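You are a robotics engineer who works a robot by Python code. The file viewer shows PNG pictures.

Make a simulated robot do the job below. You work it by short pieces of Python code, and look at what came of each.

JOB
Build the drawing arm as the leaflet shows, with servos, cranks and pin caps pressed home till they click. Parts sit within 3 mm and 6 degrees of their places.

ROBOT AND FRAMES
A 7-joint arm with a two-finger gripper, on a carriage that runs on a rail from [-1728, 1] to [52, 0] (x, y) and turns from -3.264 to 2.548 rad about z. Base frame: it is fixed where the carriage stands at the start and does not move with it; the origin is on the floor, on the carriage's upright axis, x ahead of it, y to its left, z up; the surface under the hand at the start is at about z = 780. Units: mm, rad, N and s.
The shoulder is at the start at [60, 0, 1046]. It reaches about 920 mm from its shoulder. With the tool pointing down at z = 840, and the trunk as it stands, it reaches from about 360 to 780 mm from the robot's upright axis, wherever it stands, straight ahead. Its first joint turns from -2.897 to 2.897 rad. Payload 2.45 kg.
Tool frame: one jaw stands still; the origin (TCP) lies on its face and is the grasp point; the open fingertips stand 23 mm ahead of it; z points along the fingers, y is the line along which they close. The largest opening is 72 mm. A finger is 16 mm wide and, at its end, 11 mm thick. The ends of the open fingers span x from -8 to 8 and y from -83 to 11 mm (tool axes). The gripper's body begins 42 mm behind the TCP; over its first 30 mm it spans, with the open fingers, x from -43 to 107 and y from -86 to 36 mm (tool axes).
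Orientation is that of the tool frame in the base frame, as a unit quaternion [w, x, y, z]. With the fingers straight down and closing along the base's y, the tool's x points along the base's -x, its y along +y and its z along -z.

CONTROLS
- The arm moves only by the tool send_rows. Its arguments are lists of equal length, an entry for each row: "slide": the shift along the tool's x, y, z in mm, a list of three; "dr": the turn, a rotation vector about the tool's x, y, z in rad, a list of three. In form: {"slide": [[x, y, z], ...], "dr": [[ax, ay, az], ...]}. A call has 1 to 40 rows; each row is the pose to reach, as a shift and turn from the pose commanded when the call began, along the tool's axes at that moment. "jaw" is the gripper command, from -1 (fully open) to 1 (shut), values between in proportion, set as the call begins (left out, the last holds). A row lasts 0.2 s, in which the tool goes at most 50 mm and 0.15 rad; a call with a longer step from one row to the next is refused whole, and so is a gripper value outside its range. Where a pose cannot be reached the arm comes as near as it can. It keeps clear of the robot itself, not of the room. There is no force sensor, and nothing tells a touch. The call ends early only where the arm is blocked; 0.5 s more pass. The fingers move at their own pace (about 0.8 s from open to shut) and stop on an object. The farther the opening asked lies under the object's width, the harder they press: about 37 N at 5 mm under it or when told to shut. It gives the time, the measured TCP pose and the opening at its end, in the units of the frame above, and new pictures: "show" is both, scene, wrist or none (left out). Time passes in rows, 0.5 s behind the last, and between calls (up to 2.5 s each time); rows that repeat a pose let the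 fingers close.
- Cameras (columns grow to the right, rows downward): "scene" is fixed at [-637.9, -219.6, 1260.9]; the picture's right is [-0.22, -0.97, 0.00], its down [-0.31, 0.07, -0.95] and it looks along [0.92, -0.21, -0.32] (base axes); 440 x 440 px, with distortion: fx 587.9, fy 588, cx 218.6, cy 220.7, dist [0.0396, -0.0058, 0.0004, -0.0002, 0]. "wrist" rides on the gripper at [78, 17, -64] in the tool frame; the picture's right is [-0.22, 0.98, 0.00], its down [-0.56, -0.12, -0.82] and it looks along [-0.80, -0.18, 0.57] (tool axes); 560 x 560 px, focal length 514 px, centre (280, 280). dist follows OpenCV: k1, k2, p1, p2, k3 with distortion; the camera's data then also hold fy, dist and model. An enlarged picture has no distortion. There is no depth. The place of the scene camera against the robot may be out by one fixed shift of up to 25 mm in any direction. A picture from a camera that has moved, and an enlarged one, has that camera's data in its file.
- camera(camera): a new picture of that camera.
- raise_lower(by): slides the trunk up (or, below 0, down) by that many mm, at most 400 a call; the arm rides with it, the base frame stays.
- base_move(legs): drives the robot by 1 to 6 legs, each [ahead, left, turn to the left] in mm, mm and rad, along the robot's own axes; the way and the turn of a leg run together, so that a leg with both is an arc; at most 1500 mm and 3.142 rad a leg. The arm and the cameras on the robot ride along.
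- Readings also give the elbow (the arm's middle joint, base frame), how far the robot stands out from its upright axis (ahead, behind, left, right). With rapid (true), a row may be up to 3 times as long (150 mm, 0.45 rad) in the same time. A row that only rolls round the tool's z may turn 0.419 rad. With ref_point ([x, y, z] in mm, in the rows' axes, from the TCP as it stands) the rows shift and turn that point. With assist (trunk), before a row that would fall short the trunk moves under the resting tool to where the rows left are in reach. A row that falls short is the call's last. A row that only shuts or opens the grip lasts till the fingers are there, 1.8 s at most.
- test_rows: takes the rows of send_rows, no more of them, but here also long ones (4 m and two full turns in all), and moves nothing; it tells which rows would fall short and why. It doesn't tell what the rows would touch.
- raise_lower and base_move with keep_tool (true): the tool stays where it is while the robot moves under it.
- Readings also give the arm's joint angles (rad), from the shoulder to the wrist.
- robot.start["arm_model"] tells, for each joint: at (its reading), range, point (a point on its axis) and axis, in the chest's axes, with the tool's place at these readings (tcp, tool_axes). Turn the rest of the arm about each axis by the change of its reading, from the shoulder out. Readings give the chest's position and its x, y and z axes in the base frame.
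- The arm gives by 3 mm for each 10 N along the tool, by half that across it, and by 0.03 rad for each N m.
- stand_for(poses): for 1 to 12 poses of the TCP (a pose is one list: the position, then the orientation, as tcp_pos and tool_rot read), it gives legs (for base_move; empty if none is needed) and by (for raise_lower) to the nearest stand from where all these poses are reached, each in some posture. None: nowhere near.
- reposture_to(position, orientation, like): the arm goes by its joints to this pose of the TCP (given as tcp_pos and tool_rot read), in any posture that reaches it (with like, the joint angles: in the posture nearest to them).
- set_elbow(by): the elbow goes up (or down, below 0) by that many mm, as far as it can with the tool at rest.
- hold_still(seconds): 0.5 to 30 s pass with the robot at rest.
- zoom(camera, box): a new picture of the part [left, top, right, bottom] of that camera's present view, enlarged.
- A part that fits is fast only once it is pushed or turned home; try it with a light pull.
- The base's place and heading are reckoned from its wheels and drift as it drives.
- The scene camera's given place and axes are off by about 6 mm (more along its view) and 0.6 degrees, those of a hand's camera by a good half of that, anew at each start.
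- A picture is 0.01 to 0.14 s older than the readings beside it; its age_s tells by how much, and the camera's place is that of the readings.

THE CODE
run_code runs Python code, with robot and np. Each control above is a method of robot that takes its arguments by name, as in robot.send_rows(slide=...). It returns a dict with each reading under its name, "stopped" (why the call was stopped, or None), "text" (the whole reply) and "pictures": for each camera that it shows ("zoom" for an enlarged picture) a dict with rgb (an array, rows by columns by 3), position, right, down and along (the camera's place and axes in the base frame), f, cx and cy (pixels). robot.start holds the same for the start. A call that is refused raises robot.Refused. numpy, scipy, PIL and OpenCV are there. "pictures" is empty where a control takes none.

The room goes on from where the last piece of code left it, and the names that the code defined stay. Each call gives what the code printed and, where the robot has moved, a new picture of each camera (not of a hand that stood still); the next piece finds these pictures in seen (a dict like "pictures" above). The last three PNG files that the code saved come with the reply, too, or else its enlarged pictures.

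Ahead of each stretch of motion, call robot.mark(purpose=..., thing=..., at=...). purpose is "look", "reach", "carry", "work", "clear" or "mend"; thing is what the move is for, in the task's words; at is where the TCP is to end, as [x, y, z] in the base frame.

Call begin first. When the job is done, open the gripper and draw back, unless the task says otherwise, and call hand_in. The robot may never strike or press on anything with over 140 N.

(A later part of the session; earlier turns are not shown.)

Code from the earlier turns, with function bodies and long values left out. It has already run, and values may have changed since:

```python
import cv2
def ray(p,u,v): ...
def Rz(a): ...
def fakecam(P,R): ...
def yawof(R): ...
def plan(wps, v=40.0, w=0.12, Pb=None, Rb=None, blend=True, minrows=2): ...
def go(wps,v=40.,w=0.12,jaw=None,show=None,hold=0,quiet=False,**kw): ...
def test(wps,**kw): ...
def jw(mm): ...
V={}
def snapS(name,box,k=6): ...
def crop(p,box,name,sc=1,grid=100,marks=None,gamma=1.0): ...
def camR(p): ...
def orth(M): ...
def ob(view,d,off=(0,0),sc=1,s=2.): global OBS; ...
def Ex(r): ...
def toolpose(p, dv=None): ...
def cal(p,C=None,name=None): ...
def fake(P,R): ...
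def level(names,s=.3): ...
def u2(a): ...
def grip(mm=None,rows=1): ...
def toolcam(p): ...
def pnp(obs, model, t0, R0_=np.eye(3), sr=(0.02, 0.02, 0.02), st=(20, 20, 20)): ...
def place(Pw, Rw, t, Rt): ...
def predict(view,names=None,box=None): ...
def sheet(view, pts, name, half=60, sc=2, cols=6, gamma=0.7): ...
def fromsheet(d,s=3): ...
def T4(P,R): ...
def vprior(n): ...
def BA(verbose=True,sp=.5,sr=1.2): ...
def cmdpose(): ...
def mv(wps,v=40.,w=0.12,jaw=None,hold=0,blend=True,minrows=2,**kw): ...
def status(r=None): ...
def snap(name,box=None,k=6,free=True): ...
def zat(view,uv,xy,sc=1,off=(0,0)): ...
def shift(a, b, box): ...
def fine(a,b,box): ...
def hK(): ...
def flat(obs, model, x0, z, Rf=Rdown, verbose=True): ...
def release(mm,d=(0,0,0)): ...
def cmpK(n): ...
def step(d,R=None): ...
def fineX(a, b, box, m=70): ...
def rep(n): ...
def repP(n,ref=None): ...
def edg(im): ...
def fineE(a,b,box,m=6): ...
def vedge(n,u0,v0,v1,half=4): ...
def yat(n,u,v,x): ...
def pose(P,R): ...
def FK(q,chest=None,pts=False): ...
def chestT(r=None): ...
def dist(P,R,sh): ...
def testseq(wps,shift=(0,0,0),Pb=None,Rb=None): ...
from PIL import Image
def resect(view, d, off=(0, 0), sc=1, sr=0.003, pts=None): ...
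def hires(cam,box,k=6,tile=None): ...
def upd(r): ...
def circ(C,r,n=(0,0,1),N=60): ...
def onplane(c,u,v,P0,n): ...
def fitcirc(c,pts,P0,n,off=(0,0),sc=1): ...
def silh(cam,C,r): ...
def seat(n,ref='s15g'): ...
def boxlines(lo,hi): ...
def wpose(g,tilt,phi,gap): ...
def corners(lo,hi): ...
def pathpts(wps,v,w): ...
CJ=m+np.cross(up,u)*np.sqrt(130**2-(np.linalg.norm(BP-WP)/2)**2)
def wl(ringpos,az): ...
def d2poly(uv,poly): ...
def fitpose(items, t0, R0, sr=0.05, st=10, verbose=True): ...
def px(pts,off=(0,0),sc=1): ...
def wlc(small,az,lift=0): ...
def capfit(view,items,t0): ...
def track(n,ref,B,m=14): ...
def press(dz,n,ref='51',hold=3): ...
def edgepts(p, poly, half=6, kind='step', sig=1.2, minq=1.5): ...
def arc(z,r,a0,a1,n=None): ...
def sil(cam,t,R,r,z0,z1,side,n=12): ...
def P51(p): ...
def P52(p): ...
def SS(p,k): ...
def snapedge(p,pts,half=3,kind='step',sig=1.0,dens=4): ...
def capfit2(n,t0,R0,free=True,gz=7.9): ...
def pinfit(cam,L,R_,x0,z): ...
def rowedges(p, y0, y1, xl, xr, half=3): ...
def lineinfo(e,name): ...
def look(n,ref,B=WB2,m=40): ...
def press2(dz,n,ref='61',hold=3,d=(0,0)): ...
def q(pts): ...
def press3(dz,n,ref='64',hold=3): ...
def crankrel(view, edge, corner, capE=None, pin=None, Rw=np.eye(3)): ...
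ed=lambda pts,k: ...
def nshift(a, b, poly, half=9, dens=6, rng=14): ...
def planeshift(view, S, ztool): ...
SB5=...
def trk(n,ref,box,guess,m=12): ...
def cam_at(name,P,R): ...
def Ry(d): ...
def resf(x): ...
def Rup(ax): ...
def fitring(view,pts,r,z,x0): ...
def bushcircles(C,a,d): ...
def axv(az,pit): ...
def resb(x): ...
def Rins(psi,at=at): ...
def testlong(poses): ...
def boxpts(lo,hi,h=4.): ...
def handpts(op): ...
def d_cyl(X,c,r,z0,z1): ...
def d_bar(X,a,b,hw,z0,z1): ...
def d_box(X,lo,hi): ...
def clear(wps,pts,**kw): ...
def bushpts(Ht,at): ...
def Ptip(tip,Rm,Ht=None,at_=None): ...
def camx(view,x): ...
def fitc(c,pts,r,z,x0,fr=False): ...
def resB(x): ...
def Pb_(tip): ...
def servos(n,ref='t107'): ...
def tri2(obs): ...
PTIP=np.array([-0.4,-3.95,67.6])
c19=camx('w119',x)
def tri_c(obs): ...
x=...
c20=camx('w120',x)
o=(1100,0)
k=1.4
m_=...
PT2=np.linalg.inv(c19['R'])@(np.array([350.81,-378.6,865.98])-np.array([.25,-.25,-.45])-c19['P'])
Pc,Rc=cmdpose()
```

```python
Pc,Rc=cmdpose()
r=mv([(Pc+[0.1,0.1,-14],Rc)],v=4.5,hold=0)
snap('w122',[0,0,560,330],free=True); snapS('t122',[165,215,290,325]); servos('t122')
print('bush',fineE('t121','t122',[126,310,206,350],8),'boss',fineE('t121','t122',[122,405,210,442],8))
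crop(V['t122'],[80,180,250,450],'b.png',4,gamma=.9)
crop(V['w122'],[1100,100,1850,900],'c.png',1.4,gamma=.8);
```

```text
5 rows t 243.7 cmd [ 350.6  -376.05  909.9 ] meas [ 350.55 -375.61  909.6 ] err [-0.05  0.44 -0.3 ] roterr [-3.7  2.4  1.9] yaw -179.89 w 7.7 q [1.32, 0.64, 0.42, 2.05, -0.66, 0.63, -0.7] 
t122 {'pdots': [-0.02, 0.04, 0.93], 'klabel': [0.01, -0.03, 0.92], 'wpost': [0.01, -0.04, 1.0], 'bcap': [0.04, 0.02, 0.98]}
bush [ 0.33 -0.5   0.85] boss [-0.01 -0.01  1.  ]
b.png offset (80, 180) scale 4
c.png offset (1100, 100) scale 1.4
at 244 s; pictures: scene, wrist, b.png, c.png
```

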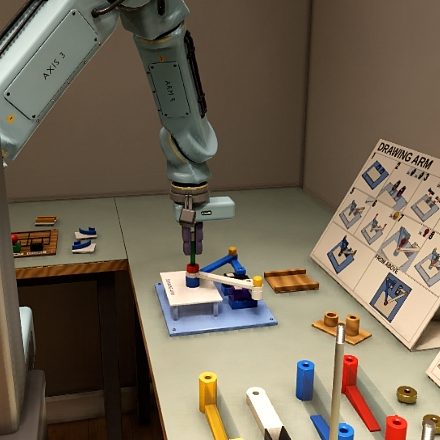

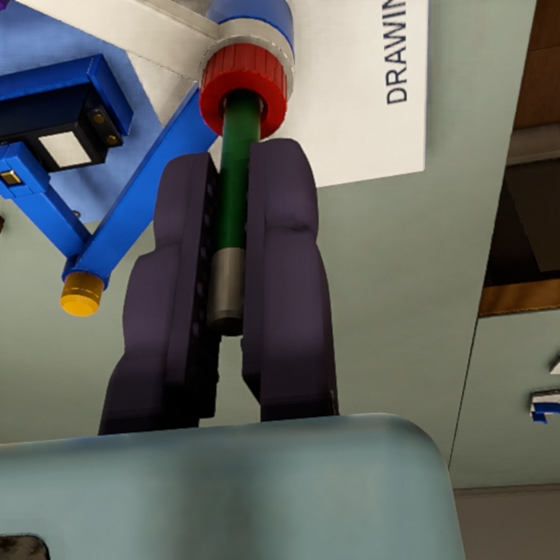

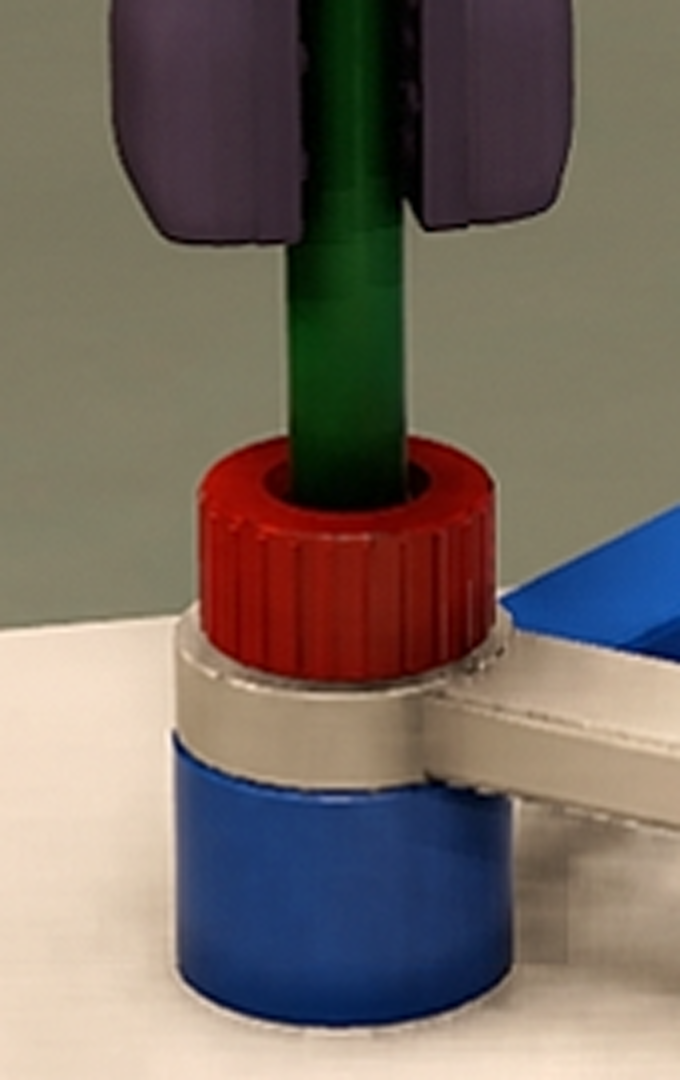

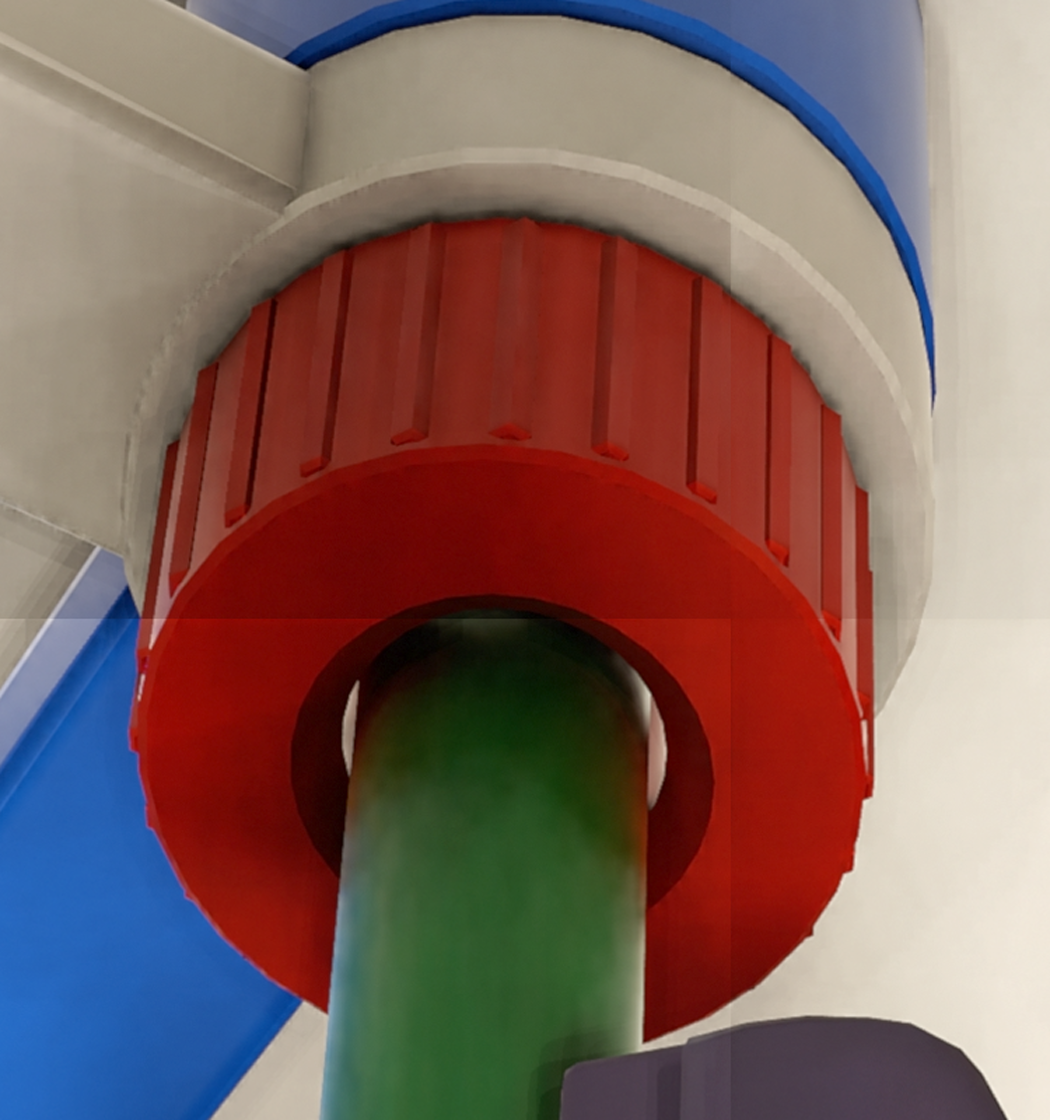

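```python
Pc,Rc=cmdpose()
r=mv([(np.array([350.35,-375.8,893.2]),Rc)],v=4.5,hold=1)
snap('w123',[100,0,400,440],free=True); snapS('t123',[165,215,290,325]); servos('t123')
robot.mark(purpose='clear',thing='green pen',at=[350.35,-373.8,893.2])
release(22,(0,1.5,0))
snap('w124',[100,0,400,440],free=True); snapS('t124',[165,215,290,325]); servos('t124')
a=crop(V['t123'],[80,100,250,450],None,3,gamma=.8);b=crop(V['t124'],[80,100,250,450],None,3,gamma=.8);Image.fromarray(np.hstack([a,b])).save('b.png')
a=crop(V['w123'],[400,300,1300,2200],None,.55,gamma=.7);b=crop(V['w124'],[400,300,1300,2200],None,.55,gamma=.7);Image.fromarray(np.hstack([a,b])).save('a.png')
```

```text
7 rows t 245.3 cmd [ 350.35 -375.8   893.2 ] meas [ 349.17 -374.48  892.61] err [-1.18  1.32 -0.59] roterr [-2.8  1.8  2. ] yaw -179.88 w 7.7 q [1.3, 0.67, 0.39, 2.06, -0.67, 0.58, -0.67] 
t123 {'pdots': [-0.02, 0.04, 0.93], 'klabel': [0.01, -0.04, 0.93], 'wpost': [-0.0, -0.04, 1.0], 'bcap': [0.05, 0.02, 0.98]}
t 245.8 cmd [ 350.35 -374.3   893.2 ] meas [ 349.68 -374.02  892.99] err [-0.67  0.28 -0.21] roterr [-2.5  1.1  0.7] yaw -179.96 w 21.7 q [1.3, 0.67, 0.39, 2.06, -0.67, 0.58, -0.66] 
t124 {'pdots': [-0.01, 0.03, 0.93], 'klabel': [-0.0, -0.04, 0.93], 'wpost': [0.0, -0.04, 1.0], 'bcap': [0.04, 0.02, 0.98]}
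None offset (80, 100) scale 3
None offset (80, 100) scale 3
None offset (400, 300) scale 0.55
None offset (400, 300) scale 0.55
at 246 s; pictures: scene, wrist, b.png, a.png
```

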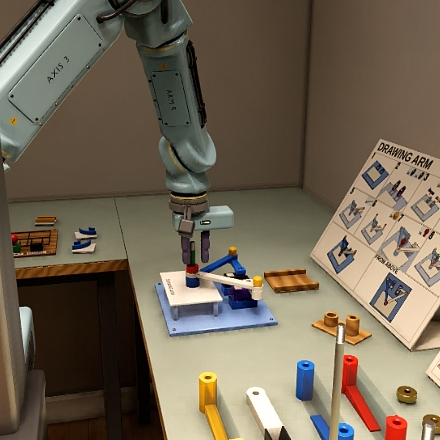

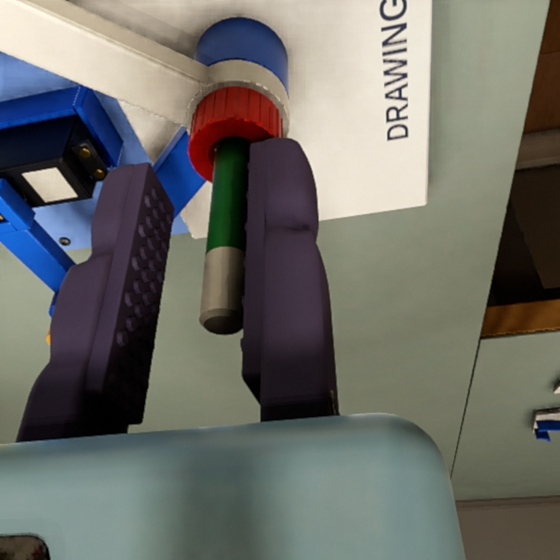

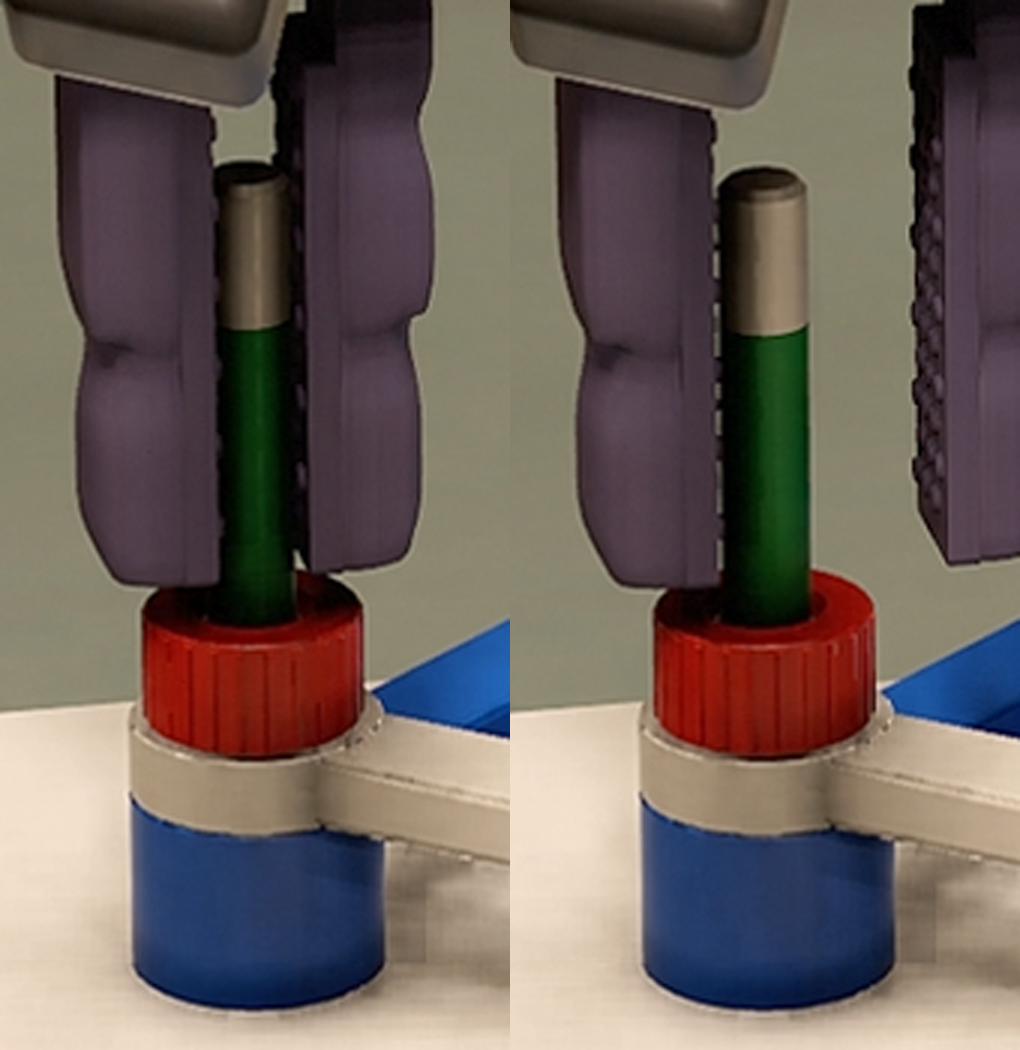

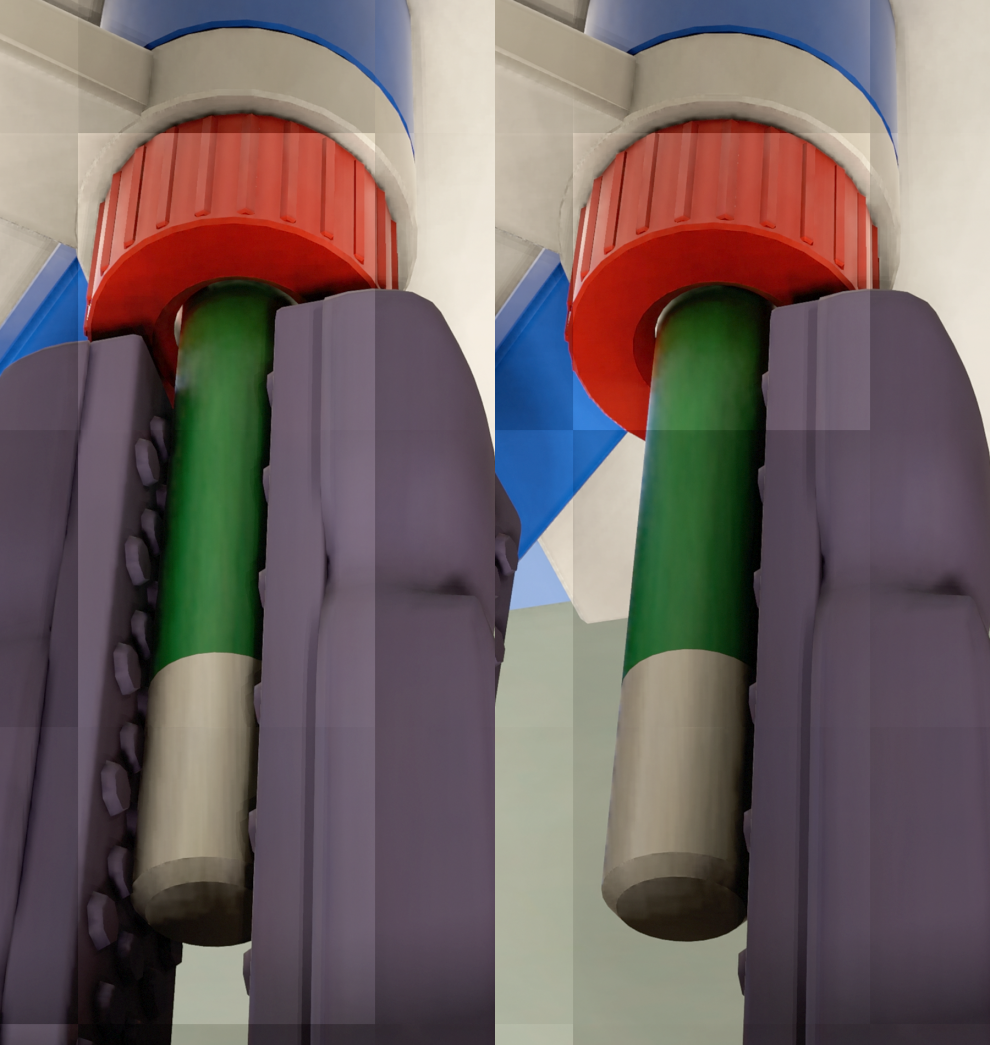

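```python
Pc,Rc=cmdpose()
robot.mark(purpose='clear',thing='drawing arm (finished)',at=[335.0,-335.0,1000.0])
r=mv([(Pc+[0,4,6],Rc),(Pc+[0,7,52],Rc),(np.array([335.,-335.,1000.]),Rc)],v=30,hold=2,jaw=-1)
snapS('t125',[165,215,290,325]); servos('t125'); snap('w125',[0,0,560,300],free=True); snapS('s125',[205,235,278,308]); seat('s125')
snapS('u125',[205,220,278,293]); track('u125','s59',SB5)
crop(V['t125'],[0,0,750,660],'b.png',1.7,gamma=.85)
crop(V['w125'],[0,0,3360,1800],'a.png',.42,gamma=1.0);
```

```text
8 rows t 247.5 cmd [ 335. -335. 1000.] meas [ 334.43 -333.64  999.35] err [-0.57  1.36 -0.65] roterr [-4.1  1.   0.2] yaw -179.99 w 72.1 q [1.45, 0.4, 0.58, 2.13, -0.56, 0.81, -0.84] 
t125 {'pdots': [-0.01, -0.03, 0.97], 'klabel': [0.01, -0.04, 0.93], 'wpost': [0.0, -0.04, 1.0], 'bcap': [0.05, 0.01, 0.99]}
K {'dots': [-15.62, 12.03, 0.35], 'tab': [-4.14, 12.91, 0.32], 'label': [0.17, -0.0, 0.82], 'sock': [0.03, -0.04, 0.99]}
P {'dots': [0.13, 0.14, 0.84], 'tab': [0.03, 0.06, 0.87], 'label': [0.01, 0.16, 0.6], 'corner': [0.01, -0.5, 0.63], 'sock': [0.0, 0.07, 0.98]}
u125 {'cap': [-0.18, 3.34, 0.87], 'link': [0.24, 0.01, 0.69], 'crankdisc': [-0.32, 0.22, 0.89], 'hub': [-0.01, -0.03, 0.99], 'label': [0.17, -0.05, 0.83]}
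b.png offset (0, 0) scale 1.7
a.png offset (0, 0) scale 0.42
at 248 s; pictures: scene, wrist, b.png, a.png
```

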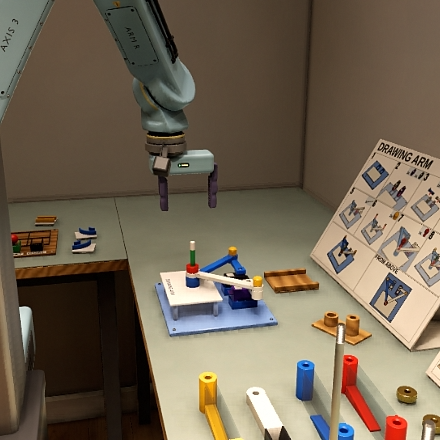

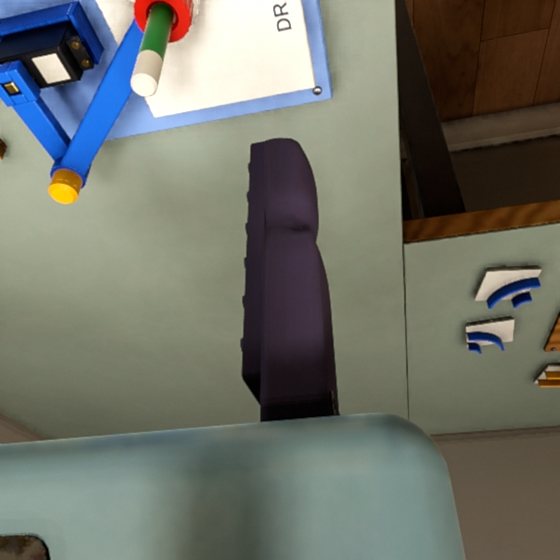

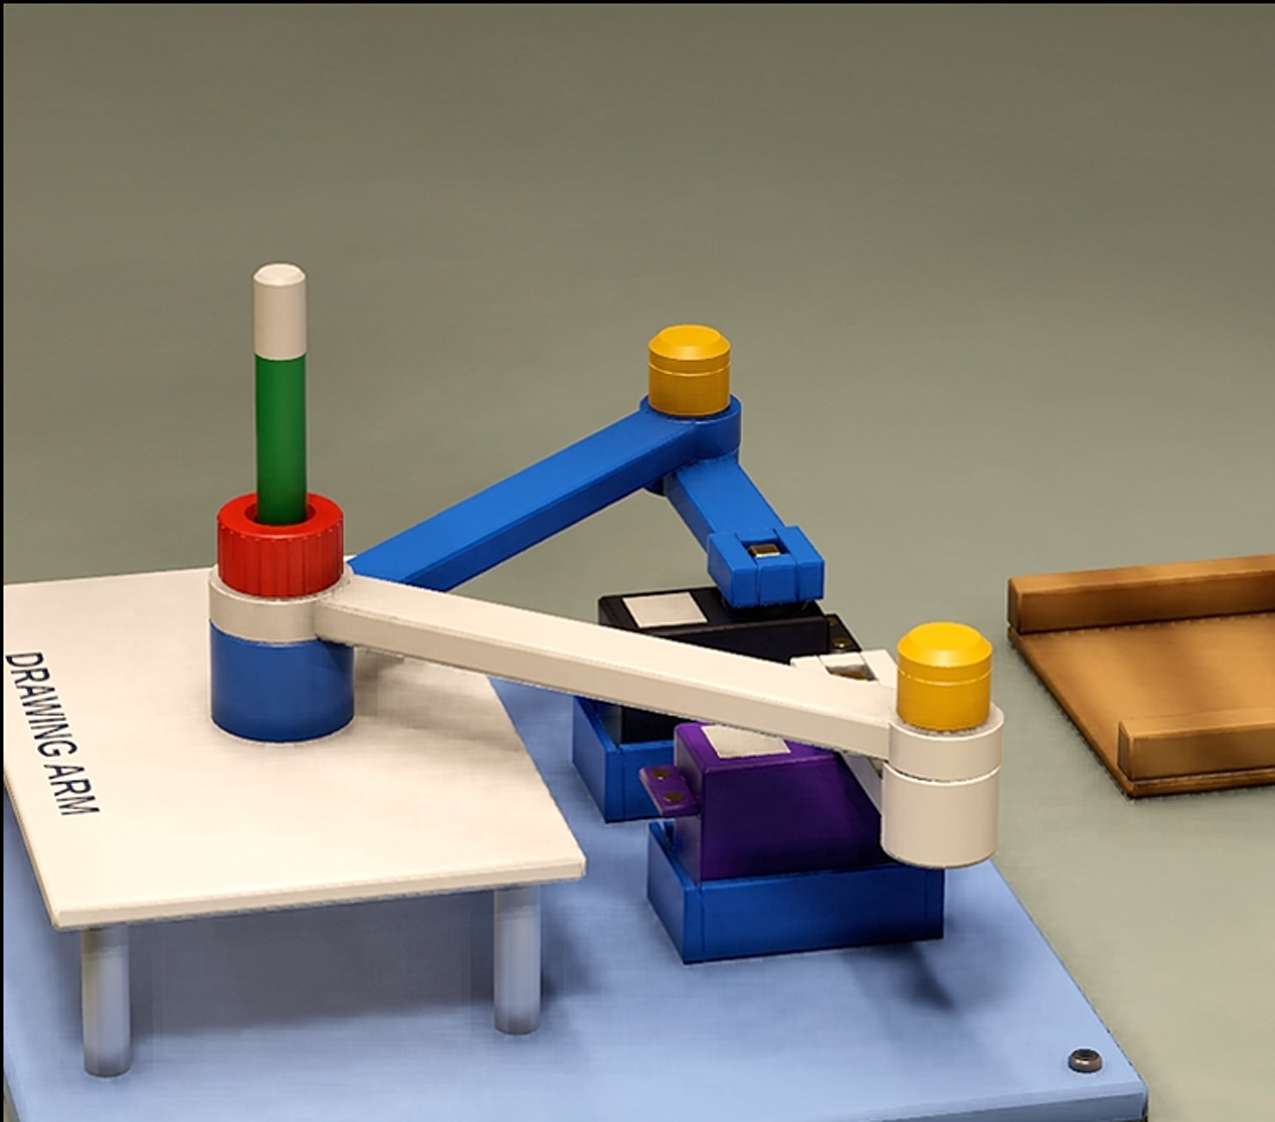

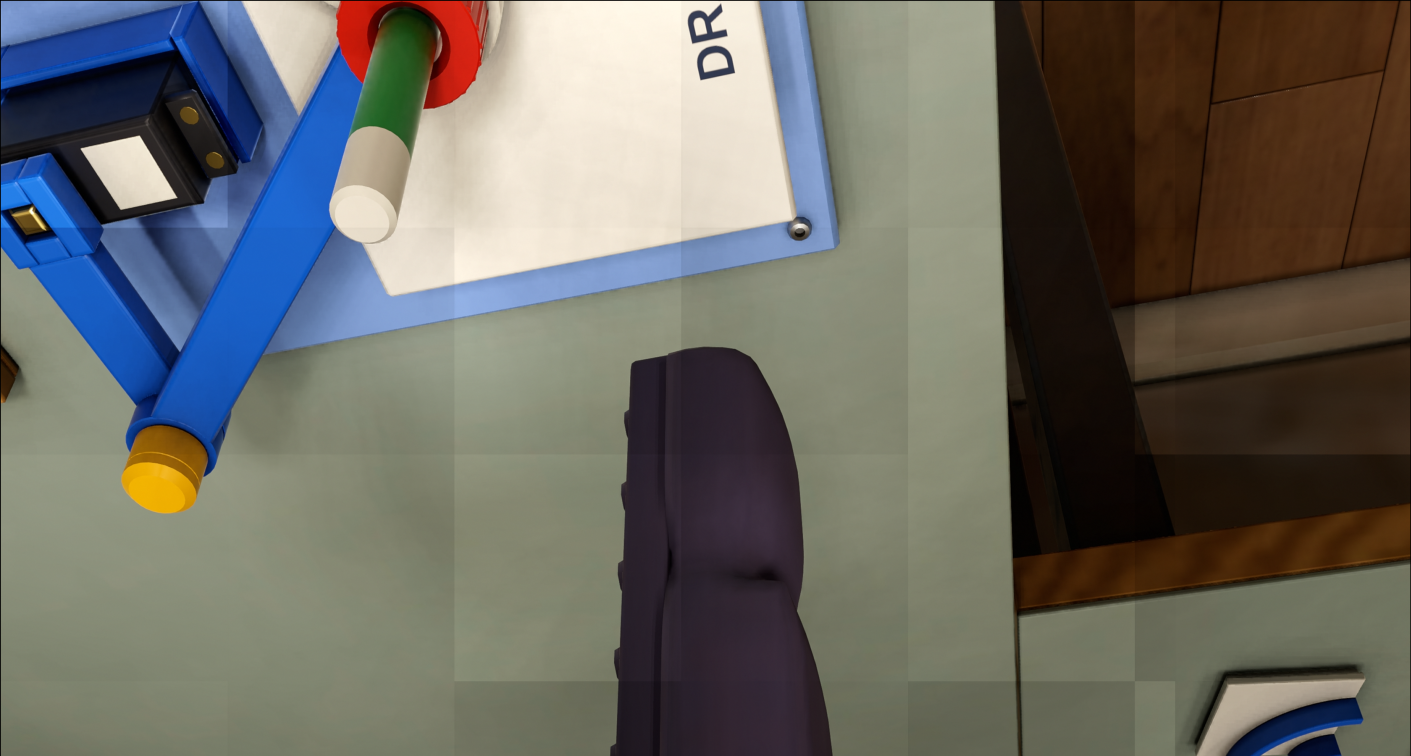

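```python
x=resect('w125',{'Kd1':(215,160),'Kd2':(189.5,115.5),'Kl1':(177,197),'Kl2':(121,208),'Kl3':(81,147.5),'Kl4':(140,136),'papFR':(390,295)},sc=.42)
c25=camx('w125',x);cs=cal('t125')
print('pen top',tri_c([(cs,np.array([279.5,273])/1.7),(c25,np.array([362,218])/.42)]),'expected z',824.2+84.9,'joint nominal',CJ)
print('bush top',onplane(cs,280.5/1.7,514/1.7,np.array([351.,0,0]),np.array([1.,0,0])))
snapS('L125',[305,135,440,355],k=6)
crop(V['L125'],[0,0,810,1320],'a.png',1.0,gamma=.9)
now=robot.camera(camera='scene')['pictures']['scene']['rgb'];st=robot.start['pictures']['scene']['rgb']
Image.fromarray(cv2.resize(np.hstack([st,now]),None,fx=1.7,fy=1.7,interpolation=cv2.INTER_CUBIC)).save('b.png')
```

```text
shift [ 0.31 -0.62  0.44] rot mrad [-0.88  0.03  0.66] sd [0.75 0.76 0.98] [2.88 2.85 2.62] 
res [ 1. -0.  1. -0.  1.  1. -1.  2. -0.  1. -1. -2. -1. -2.]
true tool [ 334.93 -334.71 1000.01] yaw -179.95728438498557
pen top [ 350.56 -379.97  908.63] expected z 909.1 joint nominal [ 350.88 -378.83    0.  ]
bush top [ 351.   -379.68  862.77]
a.png offset (0, 0) scale 1.0
at 248 s; pictures: a.png, b.png
```

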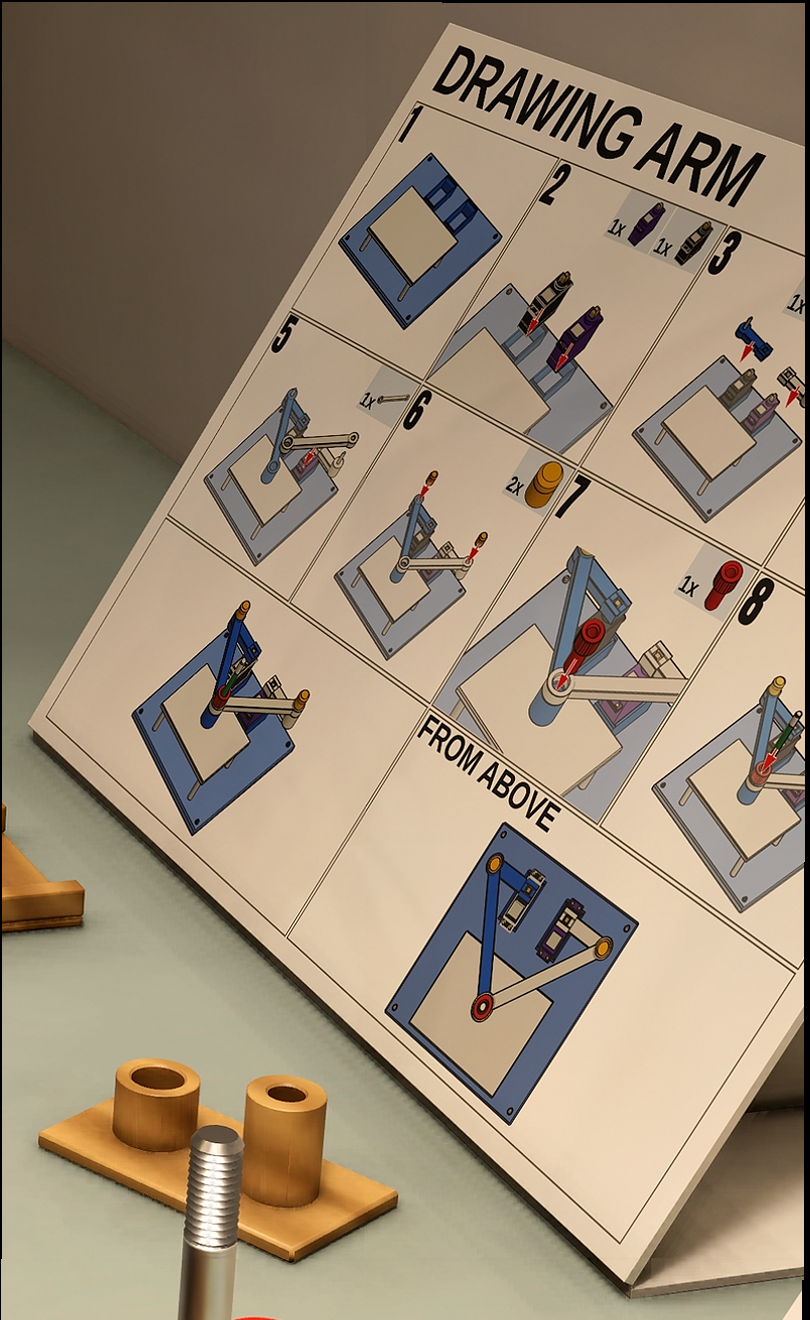

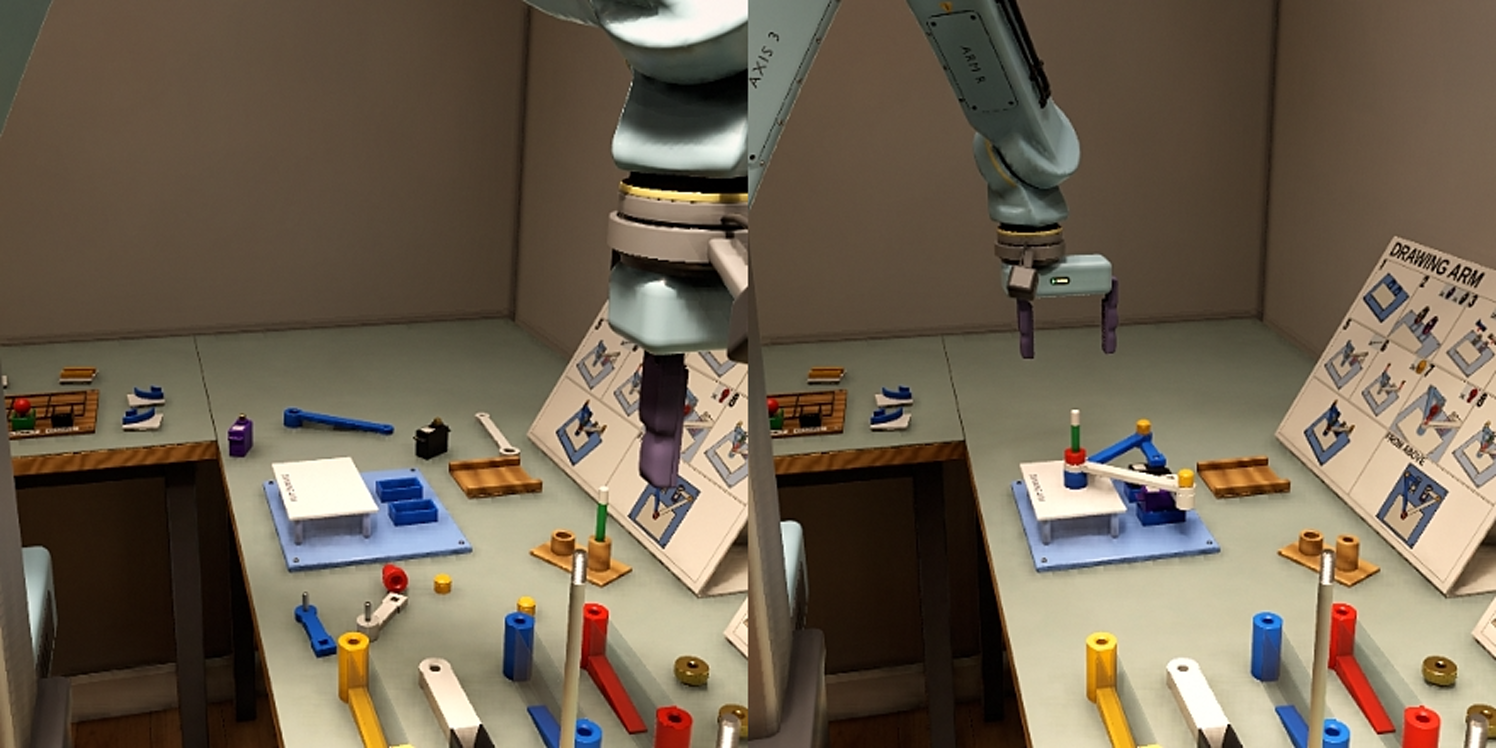

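Request:
hand_in()

```text
Handed in.
```

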